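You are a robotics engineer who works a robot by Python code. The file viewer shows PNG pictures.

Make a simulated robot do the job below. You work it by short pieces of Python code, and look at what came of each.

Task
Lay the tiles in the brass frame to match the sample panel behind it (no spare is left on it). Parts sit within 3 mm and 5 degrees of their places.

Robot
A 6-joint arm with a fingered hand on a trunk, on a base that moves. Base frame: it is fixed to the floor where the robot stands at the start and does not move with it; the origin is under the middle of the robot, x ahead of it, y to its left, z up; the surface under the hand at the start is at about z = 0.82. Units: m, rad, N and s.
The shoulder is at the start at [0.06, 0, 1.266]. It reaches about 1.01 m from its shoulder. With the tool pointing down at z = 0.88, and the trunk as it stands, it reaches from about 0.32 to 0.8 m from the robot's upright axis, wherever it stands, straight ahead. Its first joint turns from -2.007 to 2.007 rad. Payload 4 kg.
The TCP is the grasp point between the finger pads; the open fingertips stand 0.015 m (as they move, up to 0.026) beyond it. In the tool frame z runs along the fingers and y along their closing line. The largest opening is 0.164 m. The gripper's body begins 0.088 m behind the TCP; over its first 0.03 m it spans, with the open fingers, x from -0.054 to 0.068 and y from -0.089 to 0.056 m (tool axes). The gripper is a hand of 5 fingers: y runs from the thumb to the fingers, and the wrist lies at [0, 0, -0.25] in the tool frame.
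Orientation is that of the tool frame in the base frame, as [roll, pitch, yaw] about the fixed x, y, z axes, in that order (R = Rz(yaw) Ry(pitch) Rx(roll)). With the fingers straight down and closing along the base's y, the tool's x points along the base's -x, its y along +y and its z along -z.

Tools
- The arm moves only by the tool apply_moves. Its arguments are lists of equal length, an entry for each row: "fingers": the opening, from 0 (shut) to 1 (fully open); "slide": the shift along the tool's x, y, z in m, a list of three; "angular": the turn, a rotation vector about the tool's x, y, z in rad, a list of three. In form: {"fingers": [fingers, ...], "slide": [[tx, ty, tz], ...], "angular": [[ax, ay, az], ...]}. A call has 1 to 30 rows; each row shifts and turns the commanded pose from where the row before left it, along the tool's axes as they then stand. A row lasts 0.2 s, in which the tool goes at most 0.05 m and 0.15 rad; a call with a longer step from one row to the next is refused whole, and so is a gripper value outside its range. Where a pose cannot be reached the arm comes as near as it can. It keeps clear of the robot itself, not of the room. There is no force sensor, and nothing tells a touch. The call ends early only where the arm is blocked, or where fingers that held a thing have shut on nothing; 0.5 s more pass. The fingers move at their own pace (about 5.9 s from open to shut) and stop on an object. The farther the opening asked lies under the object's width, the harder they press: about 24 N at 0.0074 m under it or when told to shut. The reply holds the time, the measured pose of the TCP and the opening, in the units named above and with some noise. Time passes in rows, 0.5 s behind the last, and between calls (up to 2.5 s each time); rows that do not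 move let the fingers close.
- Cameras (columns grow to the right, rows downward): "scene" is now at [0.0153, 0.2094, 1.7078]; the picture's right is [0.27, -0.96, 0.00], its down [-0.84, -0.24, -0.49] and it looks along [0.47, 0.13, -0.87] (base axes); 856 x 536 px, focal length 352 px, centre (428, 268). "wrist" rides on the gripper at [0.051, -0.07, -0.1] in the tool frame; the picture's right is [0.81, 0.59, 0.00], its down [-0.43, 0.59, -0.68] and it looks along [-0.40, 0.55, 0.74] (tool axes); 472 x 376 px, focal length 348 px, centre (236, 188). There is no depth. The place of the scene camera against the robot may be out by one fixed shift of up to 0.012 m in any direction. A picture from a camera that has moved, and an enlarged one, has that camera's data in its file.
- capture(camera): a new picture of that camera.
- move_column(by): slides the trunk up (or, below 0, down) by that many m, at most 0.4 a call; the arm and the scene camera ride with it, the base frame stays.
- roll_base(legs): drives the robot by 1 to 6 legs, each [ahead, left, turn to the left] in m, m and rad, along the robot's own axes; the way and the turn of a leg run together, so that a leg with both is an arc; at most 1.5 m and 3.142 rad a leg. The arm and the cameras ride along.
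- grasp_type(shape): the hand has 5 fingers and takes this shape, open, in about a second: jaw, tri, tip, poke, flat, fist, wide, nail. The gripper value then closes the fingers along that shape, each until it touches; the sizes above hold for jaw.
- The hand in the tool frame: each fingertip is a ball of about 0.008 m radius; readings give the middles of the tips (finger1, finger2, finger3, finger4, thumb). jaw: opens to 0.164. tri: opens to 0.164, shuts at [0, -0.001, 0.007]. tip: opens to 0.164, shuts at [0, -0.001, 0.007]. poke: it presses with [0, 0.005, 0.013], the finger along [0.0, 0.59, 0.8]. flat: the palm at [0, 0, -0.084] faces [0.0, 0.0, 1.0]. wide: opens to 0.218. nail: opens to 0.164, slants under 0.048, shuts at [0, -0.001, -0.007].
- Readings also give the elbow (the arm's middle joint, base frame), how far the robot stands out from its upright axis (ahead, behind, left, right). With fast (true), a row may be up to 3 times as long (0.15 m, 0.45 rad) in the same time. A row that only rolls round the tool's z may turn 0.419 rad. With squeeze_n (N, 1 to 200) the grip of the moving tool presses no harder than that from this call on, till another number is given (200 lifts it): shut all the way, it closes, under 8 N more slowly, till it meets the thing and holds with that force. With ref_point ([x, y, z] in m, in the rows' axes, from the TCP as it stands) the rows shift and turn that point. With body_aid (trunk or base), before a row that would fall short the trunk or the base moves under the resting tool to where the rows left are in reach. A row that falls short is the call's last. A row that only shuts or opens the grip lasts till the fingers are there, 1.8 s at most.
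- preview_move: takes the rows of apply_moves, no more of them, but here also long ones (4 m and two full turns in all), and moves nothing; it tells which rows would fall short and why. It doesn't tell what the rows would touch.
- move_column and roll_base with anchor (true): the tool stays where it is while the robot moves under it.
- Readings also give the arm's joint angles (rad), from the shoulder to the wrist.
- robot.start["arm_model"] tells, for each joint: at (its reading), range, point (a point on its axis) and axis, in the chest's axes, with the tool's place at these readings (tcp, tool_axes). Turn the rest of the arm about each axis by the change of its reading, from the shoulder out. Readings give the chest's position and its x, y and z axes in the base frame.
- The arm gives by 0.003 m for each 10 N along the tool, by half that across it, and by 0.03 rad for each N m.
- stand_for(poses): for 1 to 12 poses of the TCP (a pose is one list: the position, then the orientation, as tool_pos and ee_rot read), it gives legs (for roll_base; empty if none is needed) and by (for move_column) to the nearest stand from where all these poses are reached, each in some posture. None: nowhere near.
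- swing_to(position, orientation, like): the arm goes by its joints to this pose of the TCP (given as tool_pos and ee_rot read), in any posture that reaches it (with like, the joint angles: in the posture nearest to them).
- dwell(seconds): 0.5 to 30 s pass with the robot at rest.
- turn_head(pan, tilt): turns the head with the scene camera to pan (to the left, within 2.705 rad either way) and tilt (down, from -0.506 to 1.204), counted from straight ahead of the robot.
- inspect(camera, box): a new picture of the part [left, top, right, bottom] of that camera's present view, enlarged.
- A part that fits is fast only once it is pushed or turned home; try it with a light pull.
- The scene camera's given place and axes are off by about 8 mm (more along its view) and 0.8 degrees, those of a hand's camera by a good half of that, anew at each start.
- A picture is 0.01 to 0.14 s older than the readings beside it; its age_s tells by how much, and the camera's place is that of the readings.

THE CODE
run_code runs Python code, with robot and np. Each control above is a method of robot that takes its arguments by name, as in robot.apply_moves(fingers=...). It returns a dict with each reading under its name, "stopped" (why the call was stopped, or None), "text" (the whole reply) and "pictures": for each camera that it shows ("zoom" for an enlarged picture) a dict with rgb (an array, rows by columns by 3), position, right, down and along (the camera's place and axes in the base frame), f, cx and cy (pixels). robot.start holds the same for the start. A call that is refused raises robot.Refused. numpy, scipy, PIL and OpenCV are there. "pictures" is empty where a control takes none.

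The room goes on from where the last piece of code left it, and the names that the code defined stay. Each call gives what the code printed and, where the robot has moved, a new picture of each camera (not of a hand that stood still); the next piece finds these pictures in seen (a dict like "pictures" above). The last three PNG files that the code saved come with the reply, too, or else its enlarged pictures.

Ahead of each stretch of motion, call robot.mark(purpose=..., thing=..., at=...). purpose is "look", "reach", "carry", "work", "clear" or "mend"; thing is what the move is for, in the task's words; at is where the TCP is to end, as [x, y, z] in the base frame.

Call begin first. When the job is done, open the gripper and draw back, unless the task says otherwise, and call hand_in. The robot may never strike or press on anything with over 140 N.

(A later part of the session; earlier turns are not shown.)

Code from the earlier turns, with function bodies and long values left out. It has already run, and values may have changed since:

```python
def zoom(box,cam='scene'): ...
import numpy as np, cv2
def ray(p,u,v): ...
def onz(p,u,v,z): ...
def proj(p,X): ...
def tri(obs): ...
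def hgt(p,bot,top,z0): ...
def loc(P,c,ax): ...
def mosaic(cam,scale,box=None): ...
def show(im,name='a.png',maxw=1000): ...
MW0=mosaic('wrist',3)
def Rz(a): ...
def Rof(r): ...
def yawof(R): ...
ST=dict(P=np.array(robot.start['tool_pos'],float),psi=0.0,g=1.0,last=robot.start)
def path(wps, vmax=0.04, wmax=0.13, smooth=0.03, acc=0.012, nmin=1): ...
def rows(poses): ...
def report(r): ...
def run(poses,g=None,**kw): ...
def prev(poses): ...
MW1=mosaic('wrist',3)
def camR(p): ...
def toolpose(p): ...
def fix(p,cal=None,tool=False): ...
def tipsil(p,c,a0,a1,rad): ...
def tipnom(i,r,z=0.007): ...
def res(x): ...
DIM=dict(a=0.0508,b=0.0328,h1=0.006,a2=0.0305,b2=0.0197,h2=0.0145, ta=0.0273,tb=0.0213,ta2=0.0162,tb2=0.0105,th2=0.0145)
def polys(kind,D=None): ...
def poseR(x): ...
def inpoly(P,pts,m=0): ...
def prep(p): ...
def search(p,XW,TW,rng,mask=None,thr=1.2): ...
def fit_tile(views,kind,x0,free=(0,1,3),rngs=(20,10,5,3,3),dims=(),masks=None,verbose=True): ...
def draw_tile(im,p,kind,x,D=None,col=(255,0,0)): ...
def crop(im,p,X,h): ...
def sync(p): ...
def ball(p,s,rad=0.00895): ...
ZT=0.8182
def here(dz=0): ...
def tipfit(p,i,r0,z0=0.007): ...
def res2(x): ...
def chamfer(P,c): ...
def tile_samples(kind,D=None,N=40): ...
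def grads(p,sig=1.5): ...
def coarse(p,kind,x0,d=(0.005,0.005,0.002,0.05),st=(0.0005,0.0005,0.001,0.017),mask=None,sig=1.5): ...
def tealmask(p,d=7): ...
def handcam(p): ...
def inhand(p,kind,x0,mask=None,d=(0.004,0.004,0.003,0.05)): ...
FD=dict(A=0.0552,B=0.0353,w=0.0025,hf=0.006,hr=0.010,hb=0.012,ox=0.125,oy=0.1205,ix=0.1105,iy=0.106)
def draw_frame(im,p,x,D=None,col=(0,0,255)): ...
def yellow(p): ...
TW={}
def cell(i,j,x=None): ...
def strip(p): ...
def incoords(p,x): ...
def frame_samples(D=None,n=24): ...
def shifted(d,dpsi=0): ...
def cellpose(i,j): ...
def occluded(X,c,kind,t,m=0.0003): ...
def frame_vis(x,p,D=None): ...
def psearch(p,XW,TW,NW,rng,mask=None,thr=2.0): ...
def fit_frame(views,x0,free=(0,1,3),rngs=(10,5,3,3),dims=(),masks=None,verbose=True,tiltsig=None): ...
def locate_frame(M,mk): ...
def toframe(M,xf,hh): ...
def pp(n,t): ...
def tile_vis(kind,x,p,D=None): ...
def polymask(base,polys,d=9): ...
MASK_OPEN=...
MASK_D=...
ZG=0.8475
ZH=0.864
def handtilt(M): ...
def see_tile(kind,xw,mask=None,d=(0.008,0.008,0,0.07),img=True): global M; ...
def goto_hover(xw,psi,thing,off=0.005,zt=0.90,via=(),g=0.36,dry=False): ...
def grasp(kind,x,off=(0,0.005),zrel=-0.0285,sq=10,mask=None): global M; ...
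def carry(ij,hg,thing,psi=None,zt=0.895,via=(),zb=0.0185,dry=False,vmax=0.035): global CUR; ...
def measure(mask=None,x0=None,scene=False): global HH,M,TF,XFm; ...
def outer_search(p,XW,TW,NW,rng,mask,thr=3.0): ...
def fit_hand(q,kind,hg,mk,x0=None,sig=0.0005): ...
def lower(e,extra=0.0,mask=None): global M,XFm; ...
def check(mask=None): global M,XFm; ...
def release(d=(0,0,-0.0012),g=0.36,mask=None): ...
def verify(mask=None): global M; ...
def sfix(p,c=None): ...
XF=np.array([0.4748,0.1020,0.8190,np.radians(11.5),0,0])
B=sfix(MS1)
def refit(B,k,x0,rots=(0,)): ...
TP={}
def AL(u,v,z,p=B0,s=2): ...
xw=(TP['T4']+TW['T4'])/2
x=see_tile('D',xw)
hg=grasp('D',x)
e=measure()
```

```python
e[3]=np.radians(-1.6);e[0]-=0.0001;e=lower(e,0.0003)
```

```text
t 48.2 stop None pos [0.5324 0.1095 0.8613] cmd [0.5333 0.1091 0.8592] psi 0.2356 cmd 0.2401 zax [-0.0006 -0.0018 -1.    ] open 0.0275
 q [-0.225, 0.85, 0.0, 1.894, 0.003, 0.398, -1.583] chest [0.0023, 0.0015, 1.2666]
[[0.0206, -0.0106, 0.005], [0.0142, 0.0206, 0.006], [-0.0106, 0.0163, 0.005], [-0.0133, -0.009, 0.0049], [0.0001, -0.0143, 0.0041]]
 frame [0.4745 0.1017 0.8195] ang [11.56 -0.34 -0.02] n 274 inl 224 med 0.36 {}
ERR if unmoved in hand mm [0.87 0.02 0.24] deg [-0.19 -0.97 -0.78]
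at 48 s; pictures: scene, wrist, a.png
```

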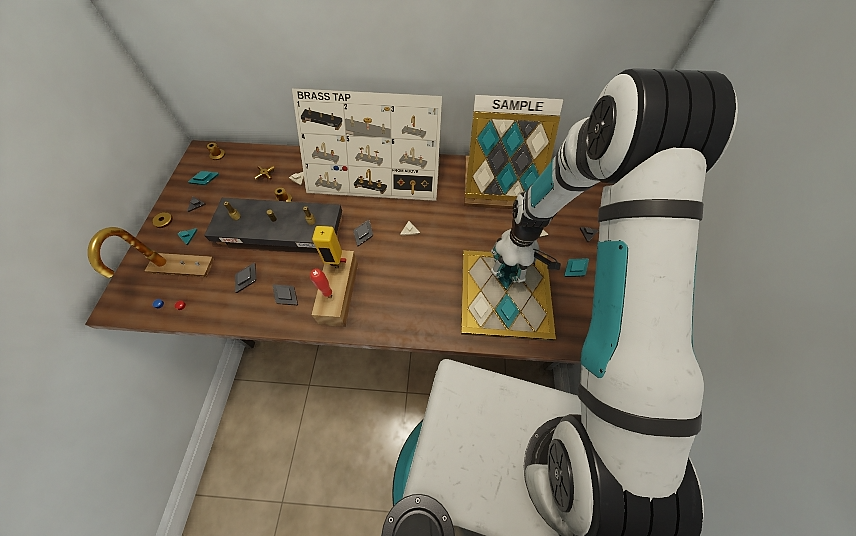

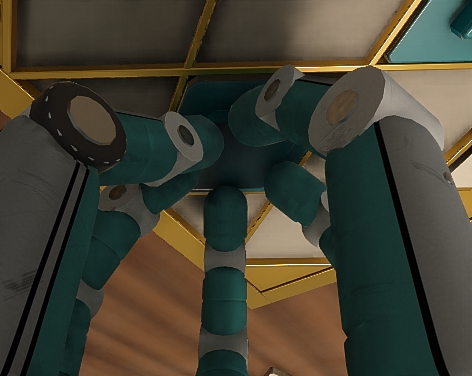

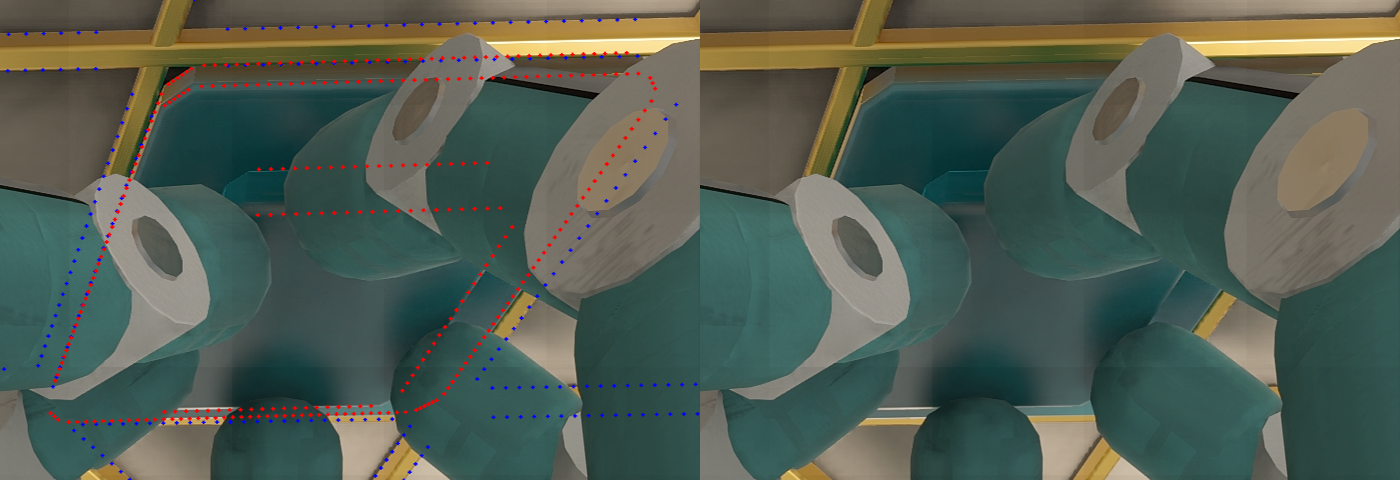

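```python
release((-0.0003,0,-0.0006),g=0.30,mask=np.zeros_like(MASK_OPEN))
```

```text
t 49.4 stop None pos [0.5325 0.111  0.8592] cmd [0.533  0.1091 0.8586] psi 0.2356 cmd 0.2401 zax [-0.0004 -0.0028 -1.    ] open 0.05
 q [-0.229, 0.853, 0.0, 1.892, -0.003, 0.396, -1.574] chest [0.0026, 0.0016, 1.2665]
 frame [0.4744 0.1025 0.8209] ang [11.48 -0.38 -0.  ] n 254 inl 201 med 0.42 {}
 fit D [0.0558 0.0002 0.01  ] ang [-0.45  0.    0.  ] n 173 inl 149 med 0.34 {}
 fit D [ 0.0557 -0.0001  0.0104] ang [-0.58  0.    0.  ] n 175 inl 158 med 0.31 {}
 fit D [ 0.0557 -0.      0.0103] ang [-0.37  0.26  0.18] n 171 inl 156 med 0.30 {}
at 49 s; pictures: scene, wrist, a.png
```

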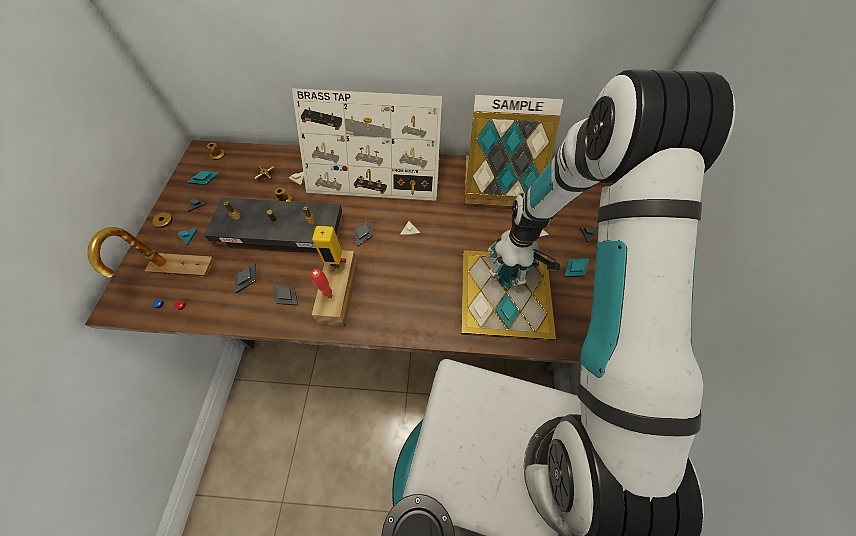

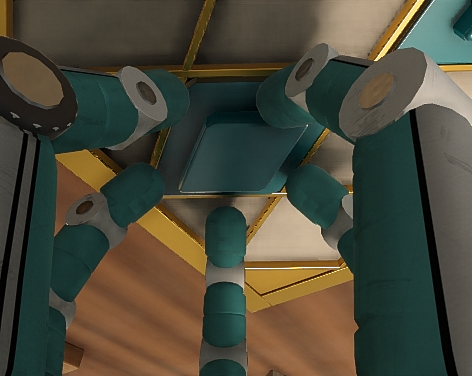

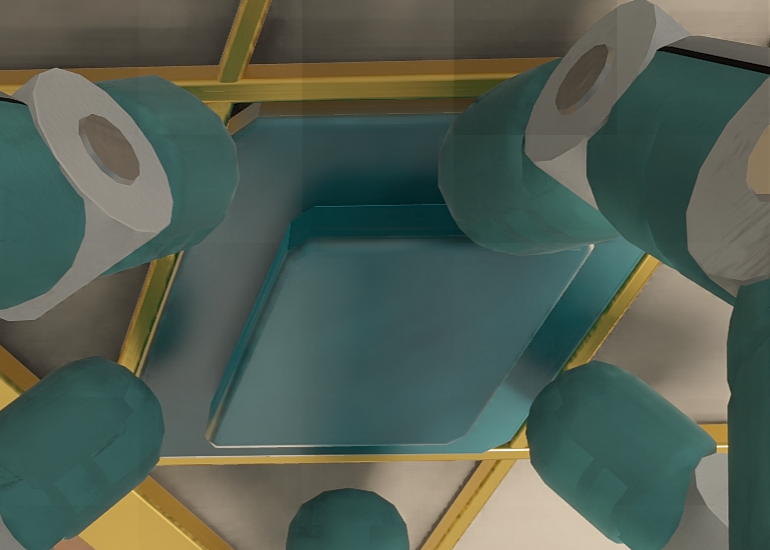

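```python
xw=TW['w2']
r=goto_hover(xw,xw[3]+0.005,'white triangle tile',off=0.0023,g=0.30)
M=mosaic('wrist',3);MT0=M;MASK_O30=tealmask(M,9)
x=see_tile('T',xw,MASK_O30)
q=handcam(M);x2,D=fit_tile([q],'T',x,free=(0,1,3),dims=('ta','tb','ta2','tb2','th2','tc'),rngs=(8,5,3),masks=[MASK_O30[:750]])
show(draw_tile(M['rgb'].copy(),q,'T',x2,D)[:650,250:1150],'b.png')
```

```text
13 every row is in reach

t 52.5 stop None pos [0.6118 0.415  0.8633] cmd [0.6111 0.4166 0.864 ] psi 0.3756 cmd 0.3861 zax [-0.0035 -0.002  -1.    ] open 0.0496
 q [-0.646, 1.262, 0.0, 0.977, 0.003, 0.902, -1.304] chest [0.0022, 0.0022, 1.2659]
 fit T [-0.0006  0.0033 -0.0458] ang [-0.06 -0.06 -0.25] n 168 inl 141 med 0.42 {}
 fit T [-0.0007  0.0032 -0.0454] ang [-0.01 -0.06 -0.25] n 167 inl 143 med 0.36 {}
 fit T [-0.0009  0.0033 -0.0454] ang [ 0.06 -0.06 -0.25] n 169 inl 164 med 0.10 {'ta': np.float64(28.28), 'tb': np.float64(20.33), 'ta2': np.float64(16.31), 'tb2': np.float64(10.29), 'th2': np.float64(15.37), 'tc': np.float64(2.69)}
at 52 s; pictures: scene, wrist, a.png, b.png
```

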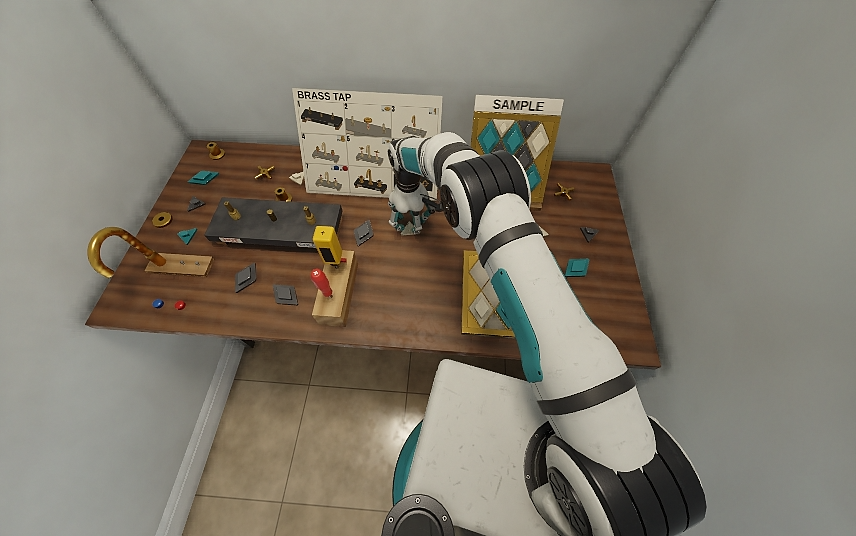

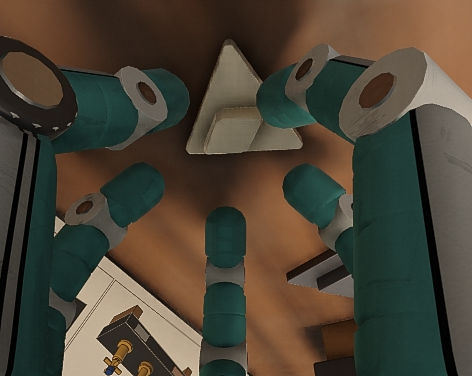

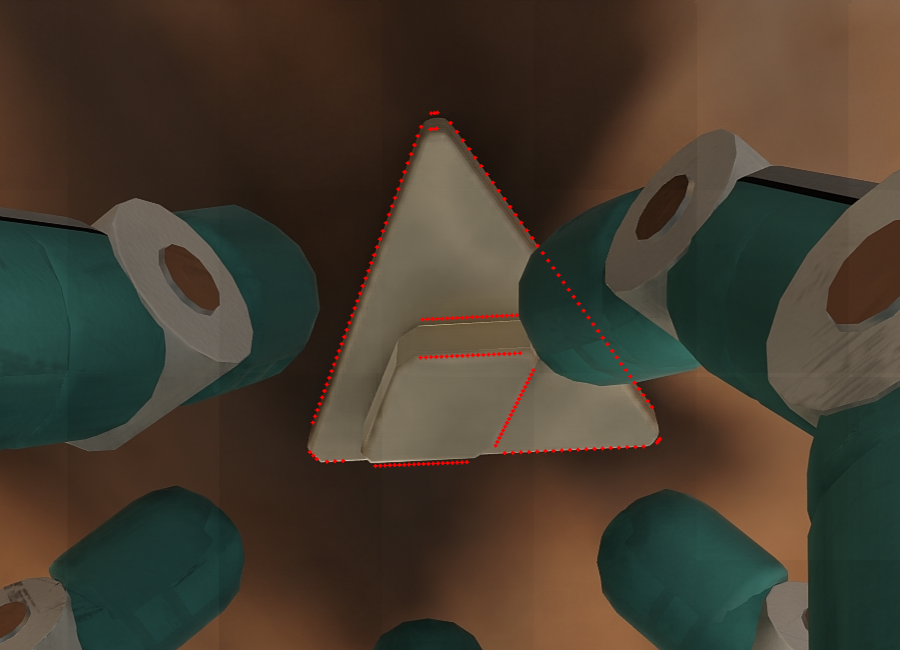

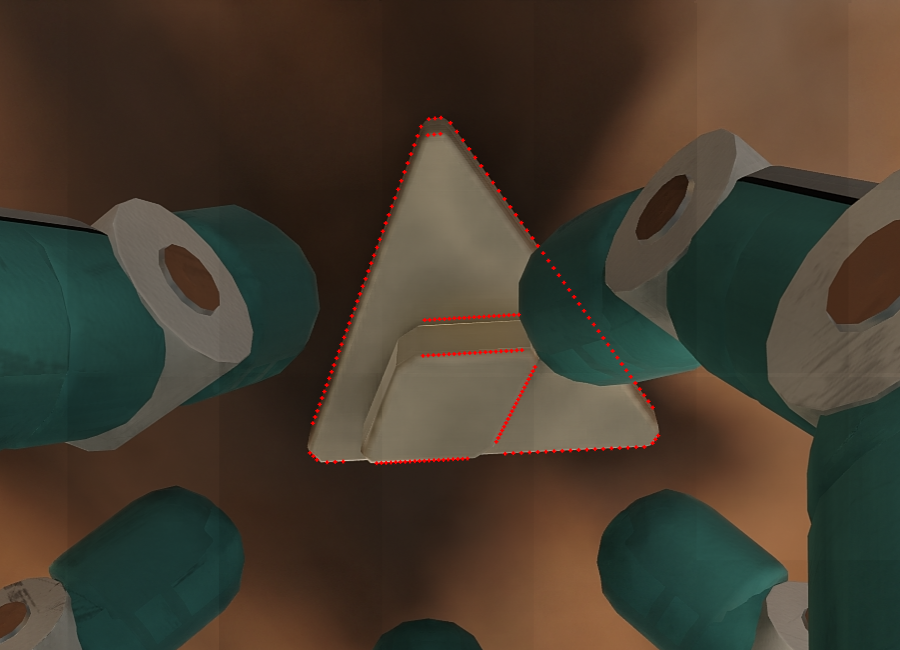

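```python
DIM.update(ta=0.02828,tb=0.02033,ta2=0.0158,tb2=0.0100,th2=0.0156,tc=0.0027)
def cellpose(i,j):
    a=i*FD['A'] if abs(i)<2 else np.sign(i)*(2*FD['A']-0.0225)
    return np.array([a,j*FD['B'],FD['hf'],np.pi if i==2 else 0,0,0])
hg=grasp('T',x2,off=(0.0003,0.0023),zrel=-0.0285,mask=np.zeros_like(MASK_D))
MT1=mosaic('wrist',3);show(MT1['rgb'][:800,100:1300],'b.png',1200)
```

```text
t 55.8 stop None pos [0.6101 0.4175 0.8499] cmd [0.6094 0.417  0.8471] psi 0.3756 cmd 0.3871 zax [-0.0021 -0.0002 -1.    ] open 0.0136
 q [-0.648, 1.29, 0.0, 0.963, 0.003, 0.887, -1.302] chest [0.0018, 0.0021, 1.2659]
[[0.0123, -0.0054, 0.0061], [0.007, 0.0099, 0.0055], [-0.008, 0.0095, 0.0056], [-0.0147, -0.0058, 0.0051], [-0.0005, -0.0103, 0.0046]]
 fit T [ 0.0014  0.0023 -0.0303] ang [-0.11  0.    0.  ] n 102 inl 81 med 0.41 {}
 fit T [ 0.0018  0.0025 -0.0307] ang [-0.46 -0.4  -2.84] n 100 inl 80 med 0.32 {}
at 56 s; pictures: scene, wrist, a.png, b.png
```

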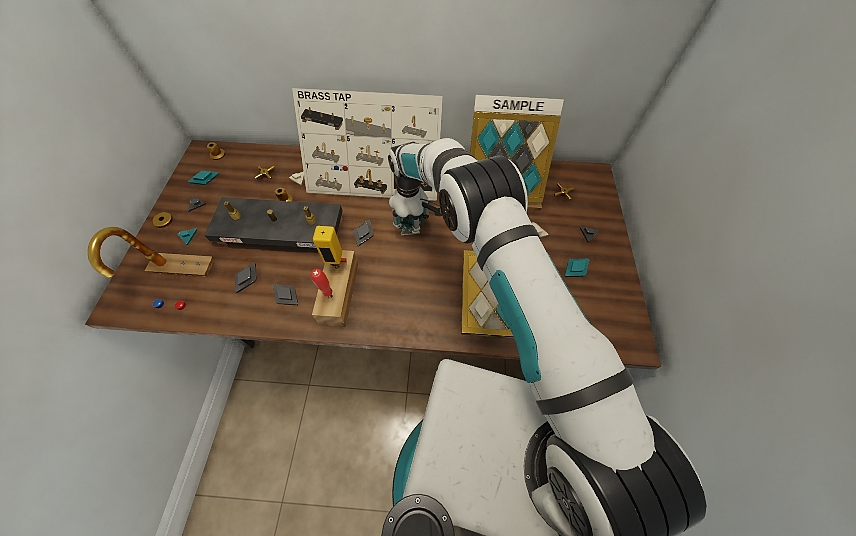

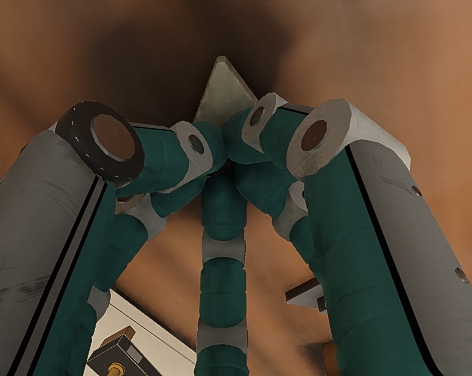

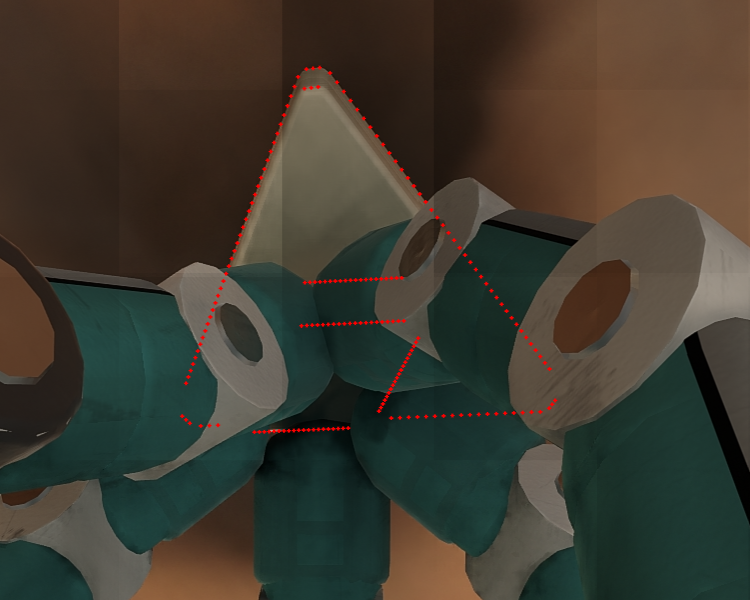

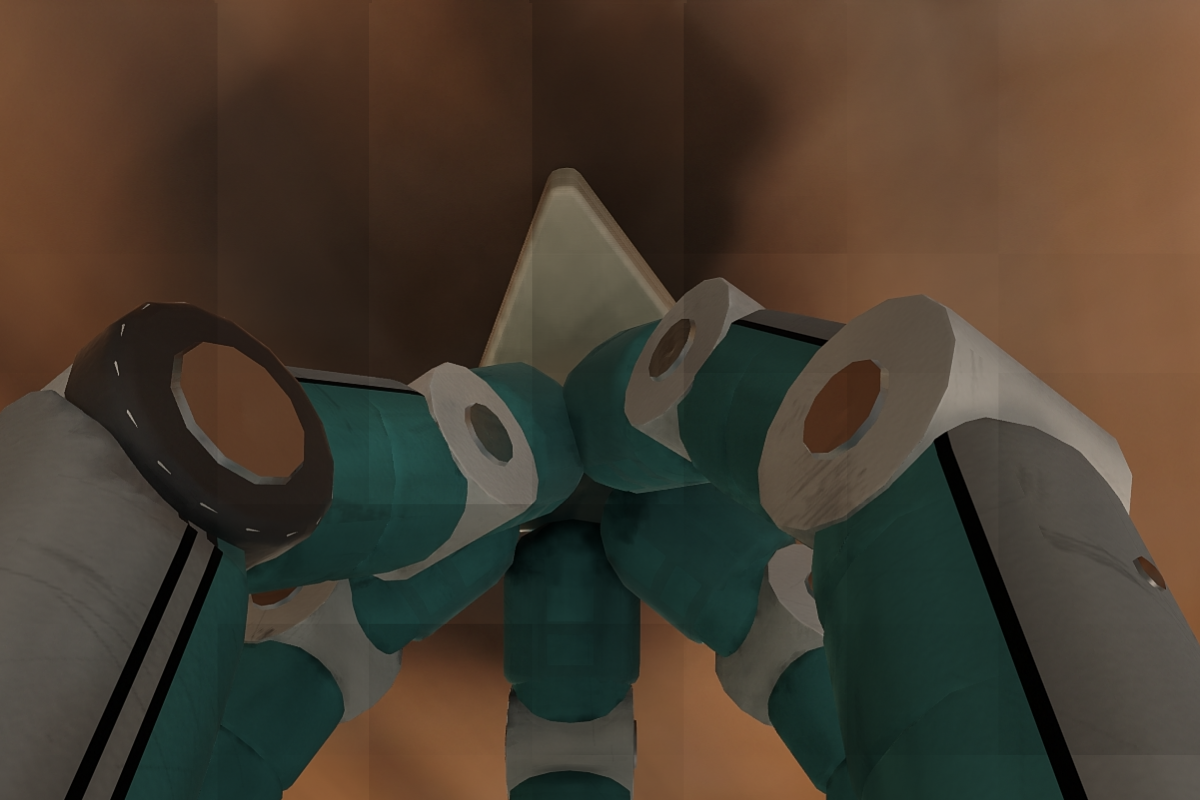

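```python
MASK_T=polymask(tealmask(MT1,3),[[(0,560),(100,410),(165,365),(245,298),(300,302),(385,365),(515,385),(545,360),(585,370),(640,490),(500,650),(495,690),(330,900),(330,1128),(0,1128)],[(722,410),(770,305),(822,274),(868,308),(945,318),(1020,290),(1055,305),(1235,470),(1416,800),(1416,1128),(930,1128),(860,720),(812,650),(880,545),(862,495),(785,458)],[(605,680),(740,680),(745,1128),(595,1128)]],11)
r=carry((-2,-1),hg,'white triangle tile');e=measure(MASK_T,scene=True)
```

```text
20 every row is in reach

t 60.1 stop None pos [0.3939 0.0482 0.8686] cmd [0.3953 0.0469 0.8683] psi 0.2016 cmd 0.2069 zax [-0.004  -0.0002 -1.    ] open 0.0127
 q [-0.143, 0.679, 0.0, 2.347, 0.003, 0.119, -1.632] chest [0.001, 0.0018, 1.2671]
[[0.0125, -0.0063, 0.0058], [0.0069, 0.0093, 0.0048], [-0.008, 0.0095, 0.0056], [-0.0127, -0.0067, 0.0052], [-0.0002, -0.0076, 0.0032]]
hand n 43 inl 43 mm [  1.69   1.79 -31.19] deg [-0.4  -1.74 -0.85]
  by edge {1: (15, 0.0), 2: (22, 0.0), 7: (3, -0.4), 17: (3, 1.1)}
 frame [0.4751 0.1007 0.8196] ang [11.48 -0.41  0.06] n 153 inl 121 med 0.29 {}
TILE mm [-86.58 -34.84  18.03] deg [-0.31 -1.46 -0.77]
ERR mm [0.92 0.16 8.03] deg [-0.31 -1.46 -0.77]
at 60 s; pictures: scene, wrist, a.png, b.png
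```

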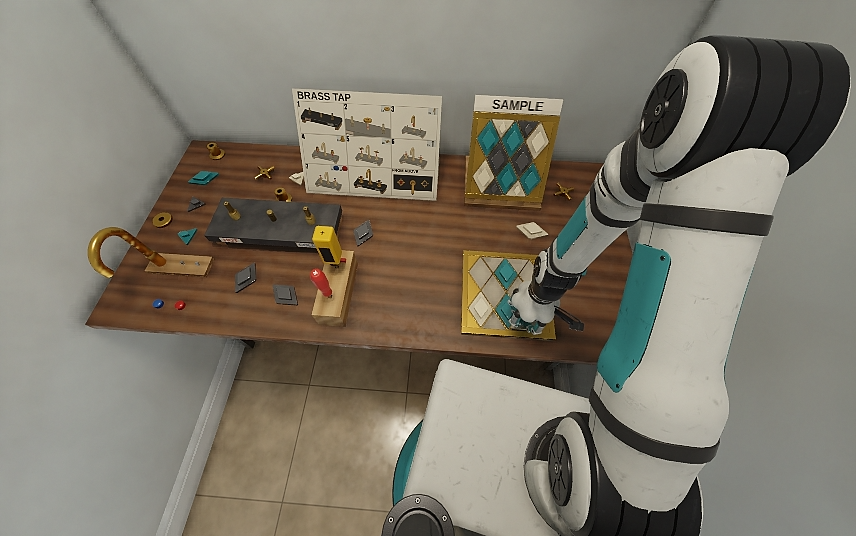

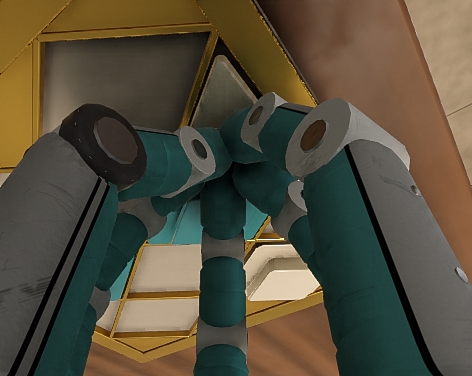

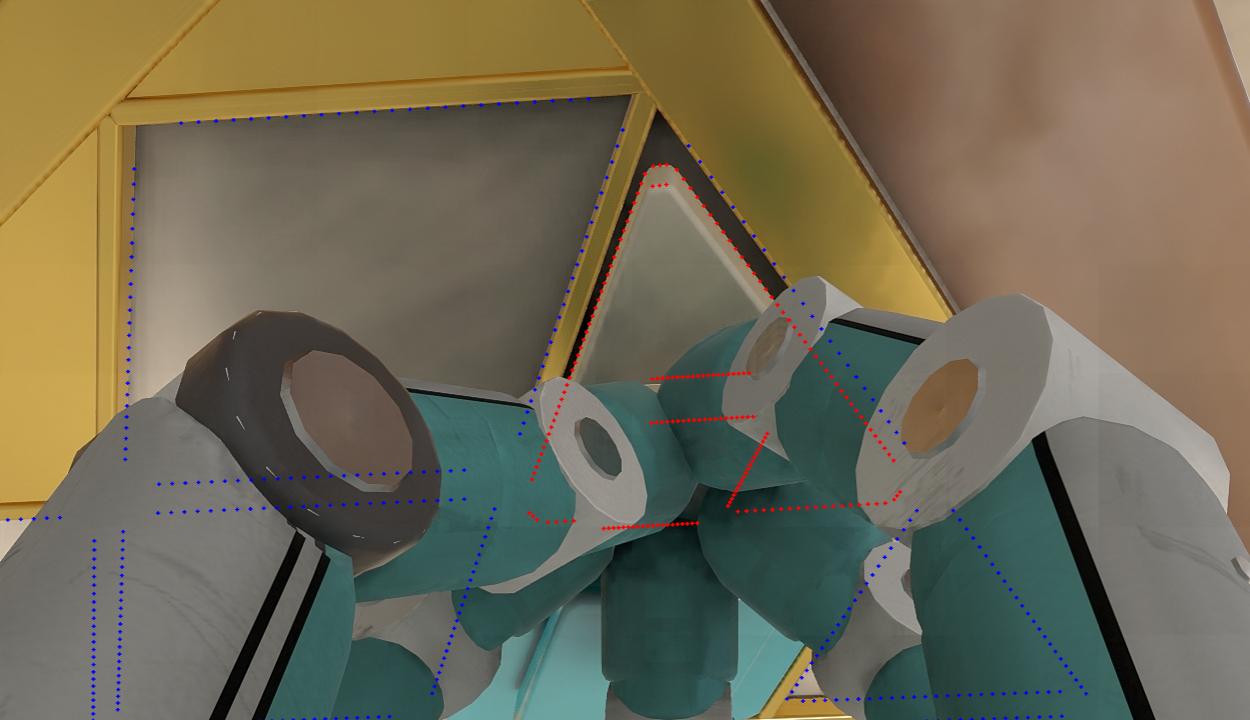

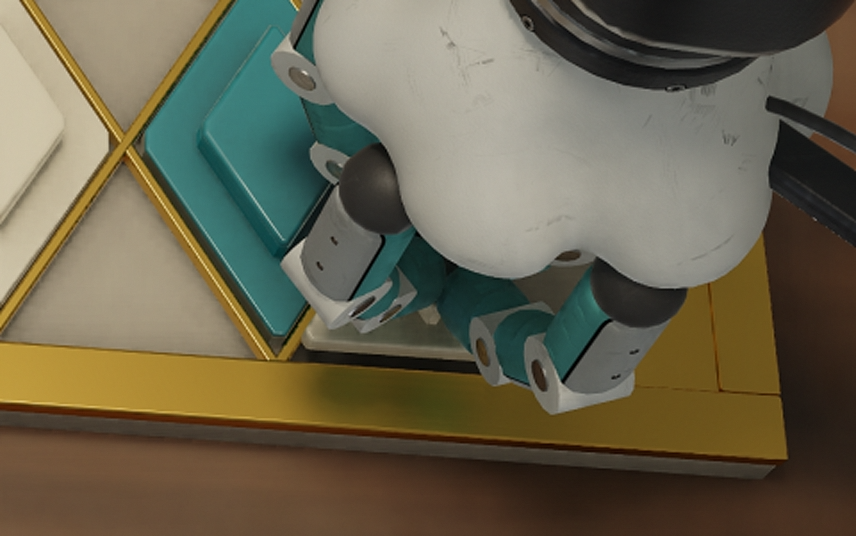

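```python
FD.update(ix=0.1087);e[0]-=0.0001;e=lower(e,0.0003,MASK_T)
show(np.clip(255*(M['rgb']/255.)**0.7,0,255).astype(np.uint8)[60:460,480:900],'b.png')
```

```text
t 61.6 stop None pos [0.3937 0.0501 0.8608] cmd [0.3945 0.0465 0.86  ] psi 0.2016 cmd 0.2124 zax [-0.004  -0.0002 -1.    ] open 0.0127
 q [-0.143, 0.702, 0.0, 2.34, 0.002, 0.101, -1.628] chest [0.0009, 0.0016, 1.2671]
[[0.0125, -0.0063, 0.0058], [0.0069, 0.0093, 0.0048], [-0.008, 0.0086, 0.005], [-0.0127, -0.0067, 0.0052], [-0.0002, -0.0076, 0.0032]]
 frame [0.4747 0.102  0.8213] ang [11.34 -0.17 -0.  ] n 143 inl 132 med 0.25 {}
ERR if unmoved in hand mm [-0.27  0.34 -0.3 ] deg [-0.28 -1.62 -0.73]
at 62 s; pictures: scene, wrist, a.png, b.png
```

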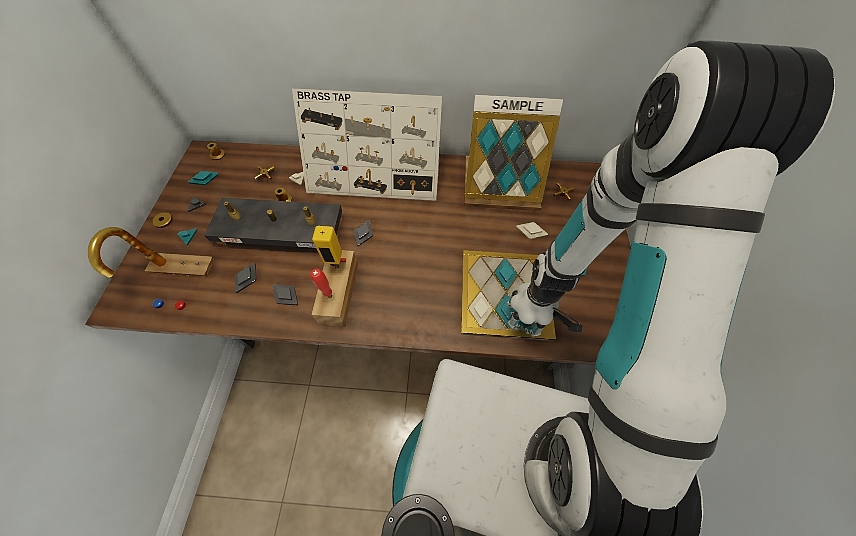

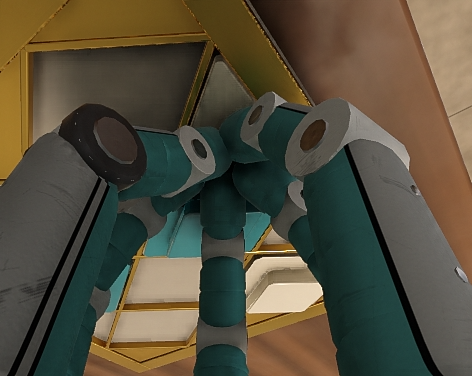

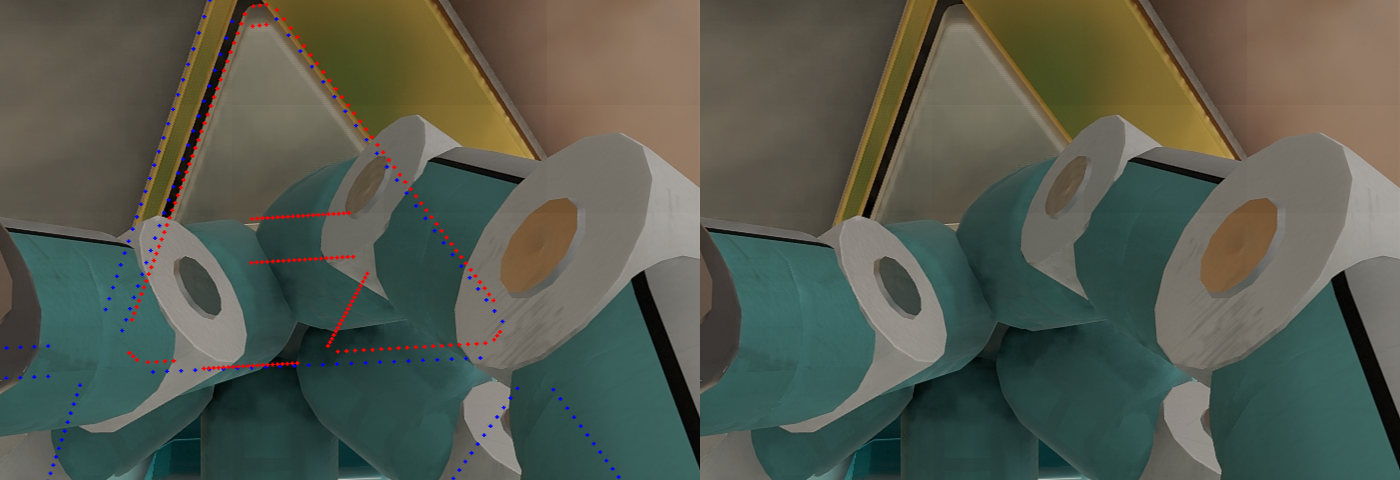

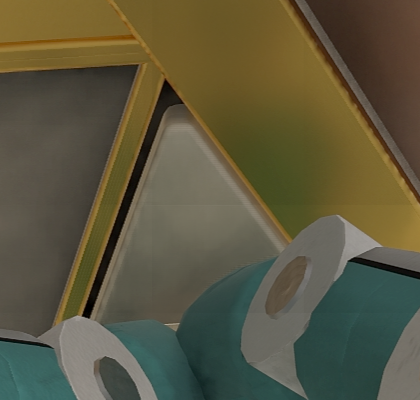

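```python
NOMASK=np.zeros_like(MASK_OPEN)
release((0,-0.0002,-0.0004),g=0.16,mask=NOMASK)
def scenezoom(X,h=40,name='b.png'):
    S=robot.capture(camera='scene')['pictures']['scene'];u,v=proj(sfix(S),X);z=zoom([u-h,v-h*0.62,u+h,v+h*0.62]);show(z,name);return z
z=scenezoom(ST['P']-[0,0,0.03])
```

```text
t 62.6 stop None pos [0.3933 0.0482 0.8609] cmd [0.3946 0.0464 0.8596] psi 0.2016 cmd 0.2124 zax [-0.004  -0.0002 -1.    ] open 0.0257
 q [-0.141, 0.705, 0.0, 2.339, 0.0, 0.099, -1.63] chest [0.0009, 0.0017, 1.2671]
 frame [0.4746 0.1023 0.8198] ang [11.42  0.04  0.11] n 170 inl 133 med 0.24 {}
 fit T [-0.0881 -0.0341  0.01  ] ang [0.34 0.   0.  ] n 84 inl 64 med 0.26 {}
 fit T [-0.0875 -0.0332  0.0088] ang [0.26 0.   0.  ] n 83 inl 68 med 0.26 {}
 fit T [-0.0882 -0.0326  0.0093] ang [1.11 4.47 2.6 ] n 121 inl 110 med 0.43 {}
at 63 s; pictures: scene, wrist, a.png, b.png
```

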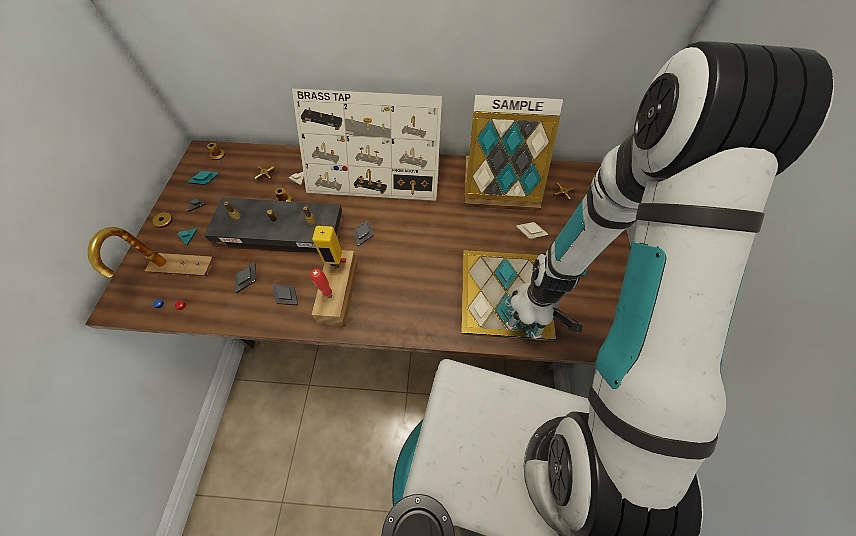

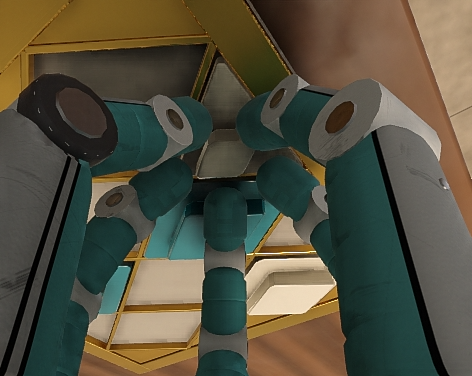

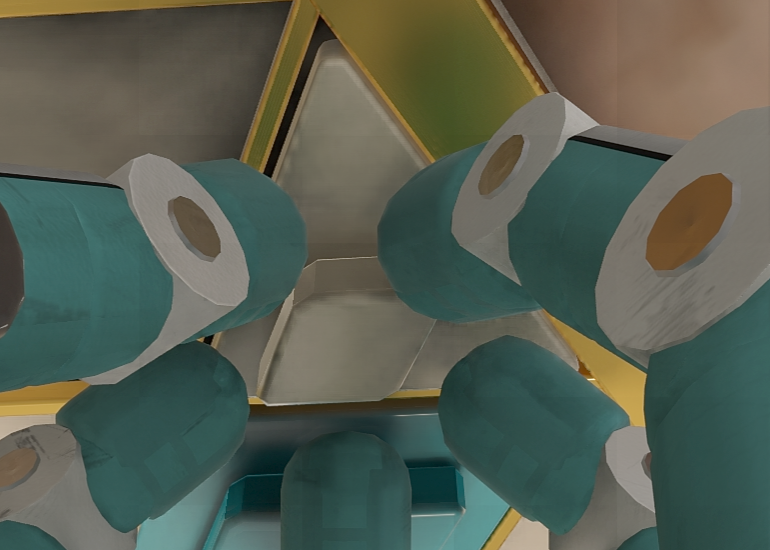

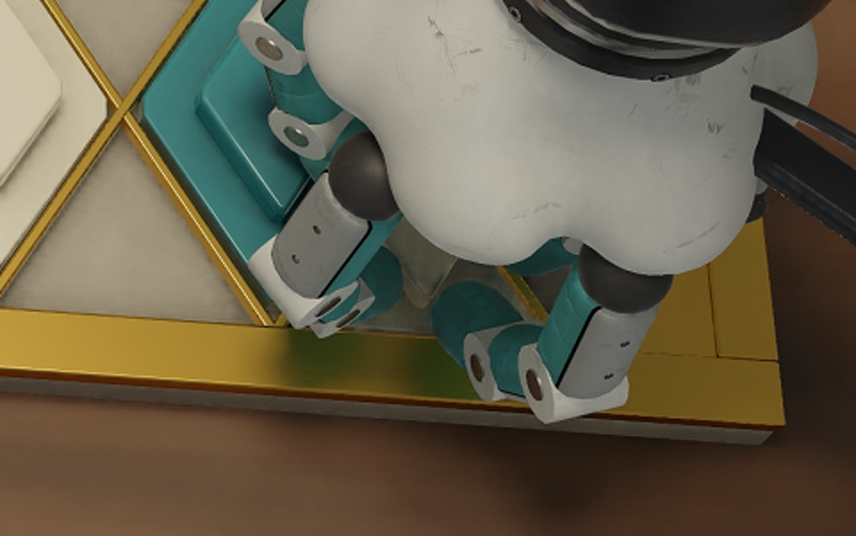

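```python
def knuckle(p,i,u,v,lat):
    q=fix(p,tool=True);o,d=ray(q,u,v);a=np.radians([-18,54,126,198,-90][i]);er=np.array([np.cos(a),np.sin(a),0]);n=np.array([-np.sin(a),np.cos(a),0]);n*=np.sign(n@o)
    X=o+d*(lat-n@o)/(n@d);return np.array([X@er,X[2]]).round(4)
print('open distal',knuckle(MW1,0,953,168,.009),knuckle(MW1,4,402,241,.009),knuckle(MW1,3,222,636,.009),'rim',knuckle(MW1,0,1020,85,.009),knuckle(MW1,0,897,250,.009))
print('open mid',knuckle(MW1,0,1190,236,.01),'rim',knuckle(MW1,0,1320,97,.01),knuckle(MW1,0,1075,355,.01),knuckle(MW1,0,1160,160,.01),knuckle(MW1,0,1250,320,.01))
print('tri distal',knuckle(MT1,0,772,348,.009),'mid',knuckle(MT1,0,945,406,.01),knuckle(MT1,4,340,412,.01),'rim',knuckle(MT1,0,1020,296,.01),knuckle(MT1,0,960,310,.01))
A0=fix(MW0)
print('tap FR',[ (Rz(-0.2)@tri([(A0,536*1.416,508*1.416),(B,951,374)])[0]),tri([(A0,536*1.416,508*1.416),(B,951,374)])[1]])
for z in (0.85,0.86,0.87): print(z,'wrist',Rz(-0.2)@onz(A0,536*1.416,508*1.416,z),Rz(-0.2)@onz(A0,686*1.416,414*1.416,z),'scene',Rz(-0.2)@onz(B,951,374,z))
print('foot',Rz(-0.2)@onz(A0,548*1.416,478*1.416,ZT),Rz(-0.2)@onz(B,962,450,ZT),Rz(-0.2)@onz(B,385,574,ZT),Rz(-0.2)@onz(B,338,571,ZT))
print('block h',hgt(B,(977,982),(950,935),ZT),'block far',Rz(-0.2)@onz(B,1039,668,ZT))
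hb=ZT+hgt(B,(977,982),(950,935),ZT)
print('yellow',Rz(-0.2)@onz(B,935,684,hb),hb+hgt(B,(935,684),(862,513),hb),'red',Rz(-0.2)@onz(B,902,831,hb),hb+hgt(B,(902,831),(827,714),hb))
```

```text
open distal [ 0.0526 -0.011 ] [ 0.0465 -0.0138] [ 0.0513 -0.0093] rim [ 0.0599 -0.0099] [ 0.0457 -0.0137]
open mid [ 0.0629 -0.0425] rim [ 0.0707 -0.0412] [ 0.0551 -0.0435] [ 0.064  -0.0348] [ 0.0627 -0.0509]
tri distal [ 0.03   -0.0073] mid [ 0.0465 -0.038 ] [ 0.0456 -0.0378] rim [ 0.0537 -0.0347] [ 0.0496 -0.0305]
tap FR [array([0.7327, 0.5097, 0.8355]), [np.float64(0.008492668908612732), np.float64(0.0084926689086129)]]
0.85 wrist [0.7094 0.4931 0.85  ] [0.5711 0.4979 0.85  ] scene [0.7319 0.5057 0.85  ]
0.86 wrist [0.701  0.4844 0.86  ] [0.5665 0.4891 0.86  ] scene [0.724 0.502 0.86 ]
0.87 wrist [0.6926 0.4756 0.87  ] [0.5619 0.4802 0.87  ] scene [0.716  0.4984 0.87  ]
foot [0.7033 0.5019 0.8182] [0.6989 0.499  0.8182] [0.582  0.8189 0.8182] [0.5818 0.8471 0.8182]
block h 0.06673987326586717 block far [0.5491 0.4254 0.8182]
yellow [0.4978 0.4608 0.8849] 1.0404301256754267 red [0.4127 0.4604 0.8849] 1.0119193029853375
at 63 s; pictures: none, as the robot has not moved
```

```python
def goto_hover(xw,psi,thing,off=0.005,zt=0.90,via=(),g=0.36,dry=False,z2=None):
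    t=np.array([xw[0],xw[1],0])-Rz(psi)@[0,off,0];P=ST['P']
    w=[[P[0],P[1],zt,ST['psi']]]+list(via)+[[t[0],t[1],z2 or zt,psi],[t[0],t[1],ZH,psi]]
    ps=path(w,smooth=0.05);txt=prev(ps);print(len(ps),txt.split('fingertips')[0])
    if dry or not txt.startswith('every row'): return ps
    robot.mark(purpose='reach',thing=thing,at=[float(t[0]),float(t[1]),ZG])
    return run(ps,[ST['g']]*2+[g]*(len(ps)-2))
xw=TP['G3']
r=goto_hover(xw,xw[3]+0.005,'grey diamond tile');x=see_tile('D',xw)
z=scenezoom(XF[:3],55)
```

```text
18 every row is in reach

t 67.2 stop None pos [0.5578 0.5452 0.8652] cmd [0.5566 0.5425 0.864 ] psi 0.0146 cmd 0.0161 zax [-0.      0.0016 -1.    ] open 0.0585
 q [-0.829, 1.464, 0.0, 0.576, 0.002, 1.098, -0.757] chest [0.002, 0.0042, 1.2672]
 fit D [-0.0008  0.0049 -0.0458] ang [-0.48 -0.21  0.02] n 233 inl 220 med 0.19 {}
 fit D [-0.0008  0.0049 -0.0459] ang [-0.48 -0.21  0.02] n 233 inl 220 med 0.19 {}
at 67 s; pictures: scene, wrist, a.png, b.png
```

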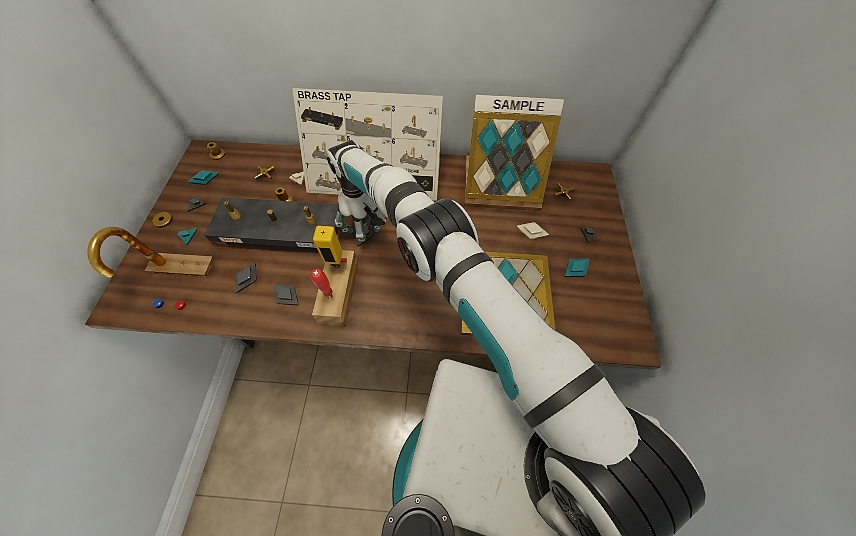

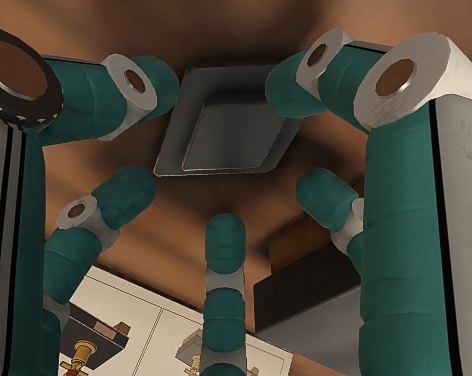

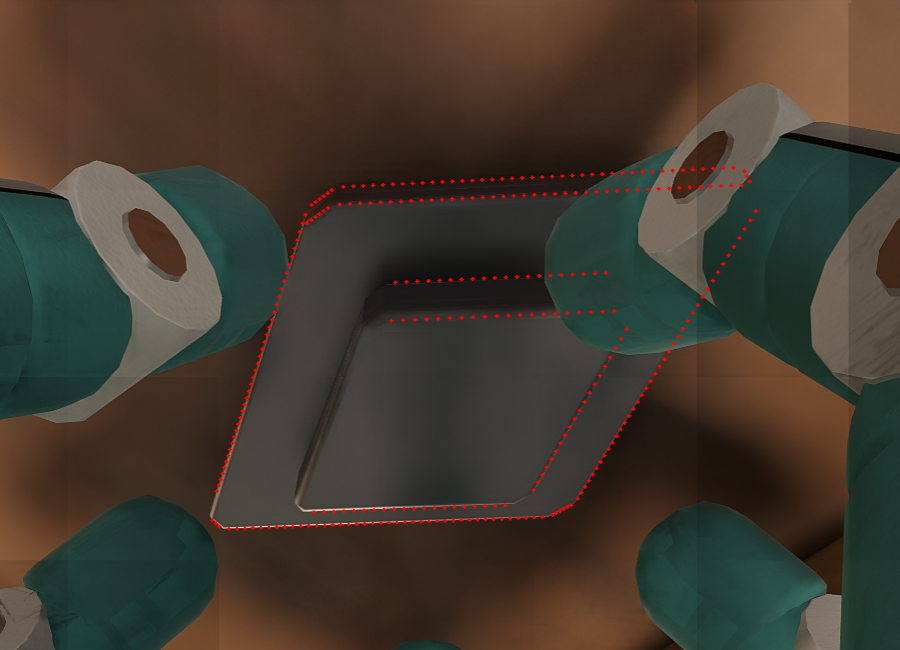

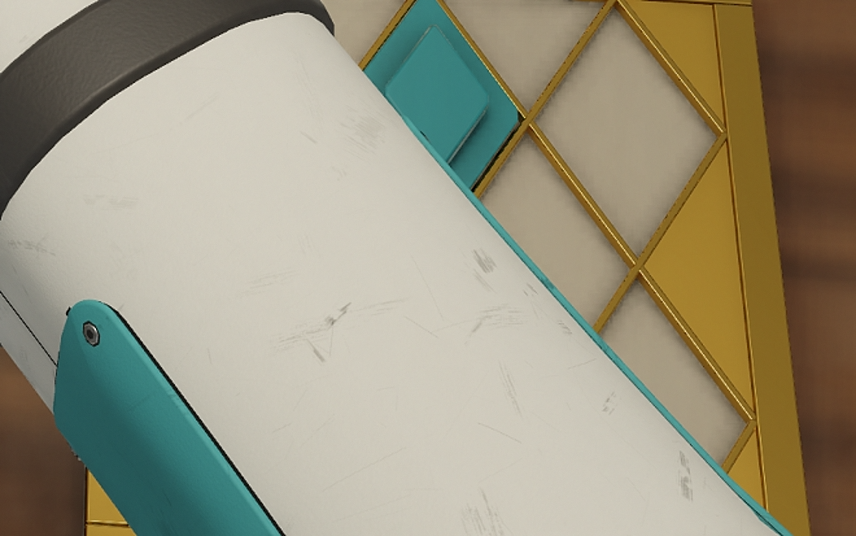

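```python
t=prev([here(-0.018)]);print(t.split('fingertips')[0])
if t.startswith('every'): hg=grasp('D',x)
```

```text
every row is in reach

t 70.4 stop None pos [0.5574 0.543  0.8487] cmd [0.5558 0.5426 0.8466] psi 0.0066 cmd 0.0078 zax [-0.      0.0046 -1.    ] open 0.0262
 q [-0.827, 1.51, 0.0, 0.527, 0.003, 1.1, -0.75] chest [0.0016, 0.0039, 1.2672]
[[0.02, -0.0095, 0.0061], [0.0144, 0.0188, 0.0053], [-0.0131, 0.0179, 0.0051], [-0.0183, -0.0083, 0.0061], [-0.0004, -0.0144, 0.0037]]
 fit D [-0.0005  0.0055 -0.0307] ang [0.06 0.   0.  ] n 116 inl 109 med 0.32 {}
 fit D [-0.0005  0.0055 -0.0306] ang [ 0.04 -0.11  0.01] n 115 inl 109 med 0.27 {}
at 70 s; pictures: scene, wrist, a.png
```

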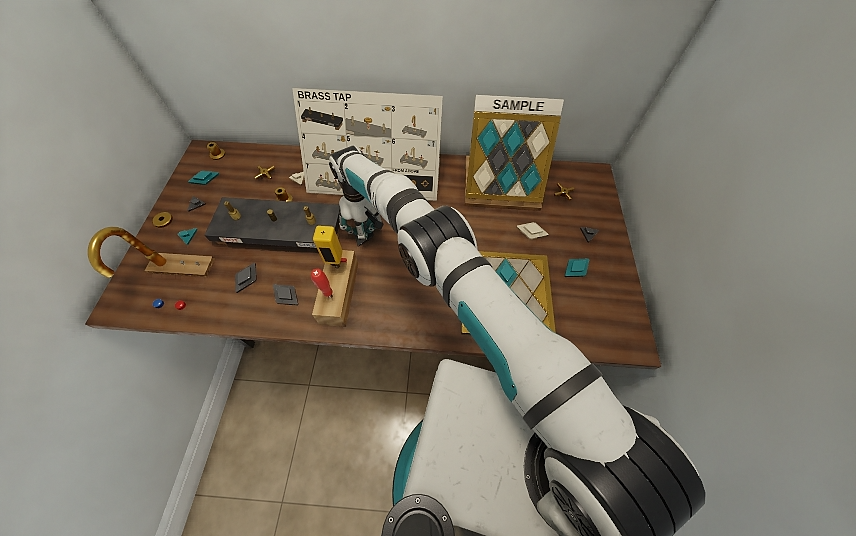

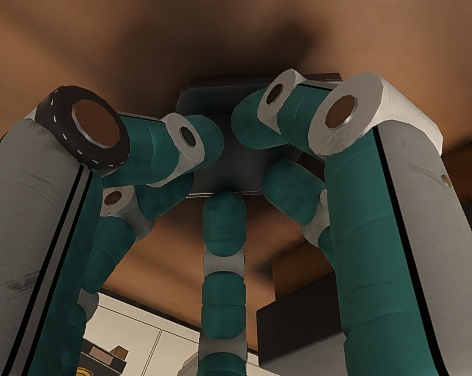

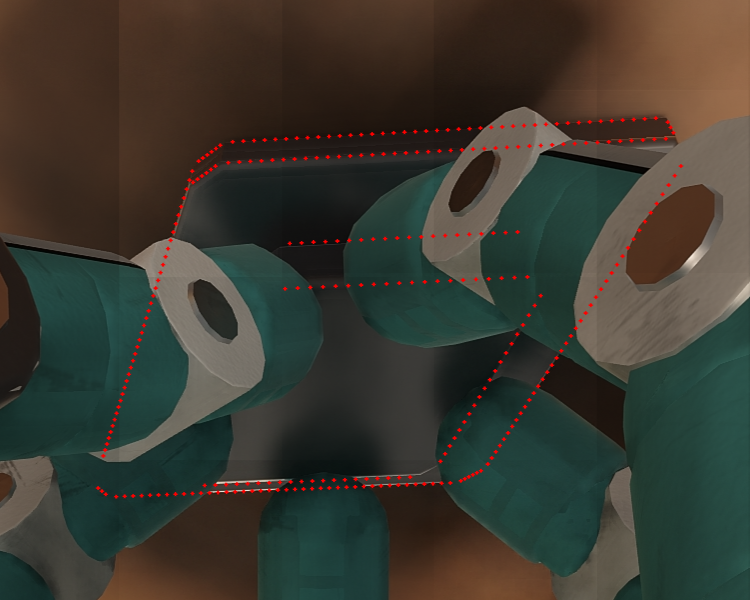

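```python
r=carry((0,-1),hg,'grey diamond tile');e=measure()
```

```text
21 every row is in reach

t 75.5 stop None pos [0.4838 0.0611 0.8693] cmd [0.4836 0.0615 0.8687] psi 0.2006 cmd 0.2040 zax [-0.0013  0.0014 -1.    ] open 0.0261
 q [-0.14, 0.757, 0.0, 2.087, 0.01, 0.295, -1.641] chest [0.003, 0.0007, 1.2663]
[[0.0164, -0.009, 0.0043], [0.0143, 0.0192, 0.006], [-0.0131, 0.0182, 0.0056], [-0.0159, -0.0077, 0.0047], [-0.0006, -0.0125, 0.0036]]
hand n 117 inl 109 mm [ -0.73   6.53 -31.81] deg [ 0.22 -1.23  0.46]
  by edge {2: (36, -0.0), 3: (8, -0.8), 7: (3, -0.1), 8: (6, 0.4), 10: (13, -0.0), 11: (1, -0.8), 12: (32, 1.2), 18: (6, 0.1), 30: (10, 0.1), 31: (2, 0.2)}
 frame [0.4767 0.1021 0.8195] ang [11.55 -0.21  0.13] n 249 inl 184 med 0.46 {}
TILE mm [ -0.06 -36.34  18.58] deg [ 0.22 -0.97  0.29]
ERR mm [-0.06 -1.34  8.58] deg [ 0.22 -0.97  0.29]
at 76 s; pictures: scene, wrist, a.png
```

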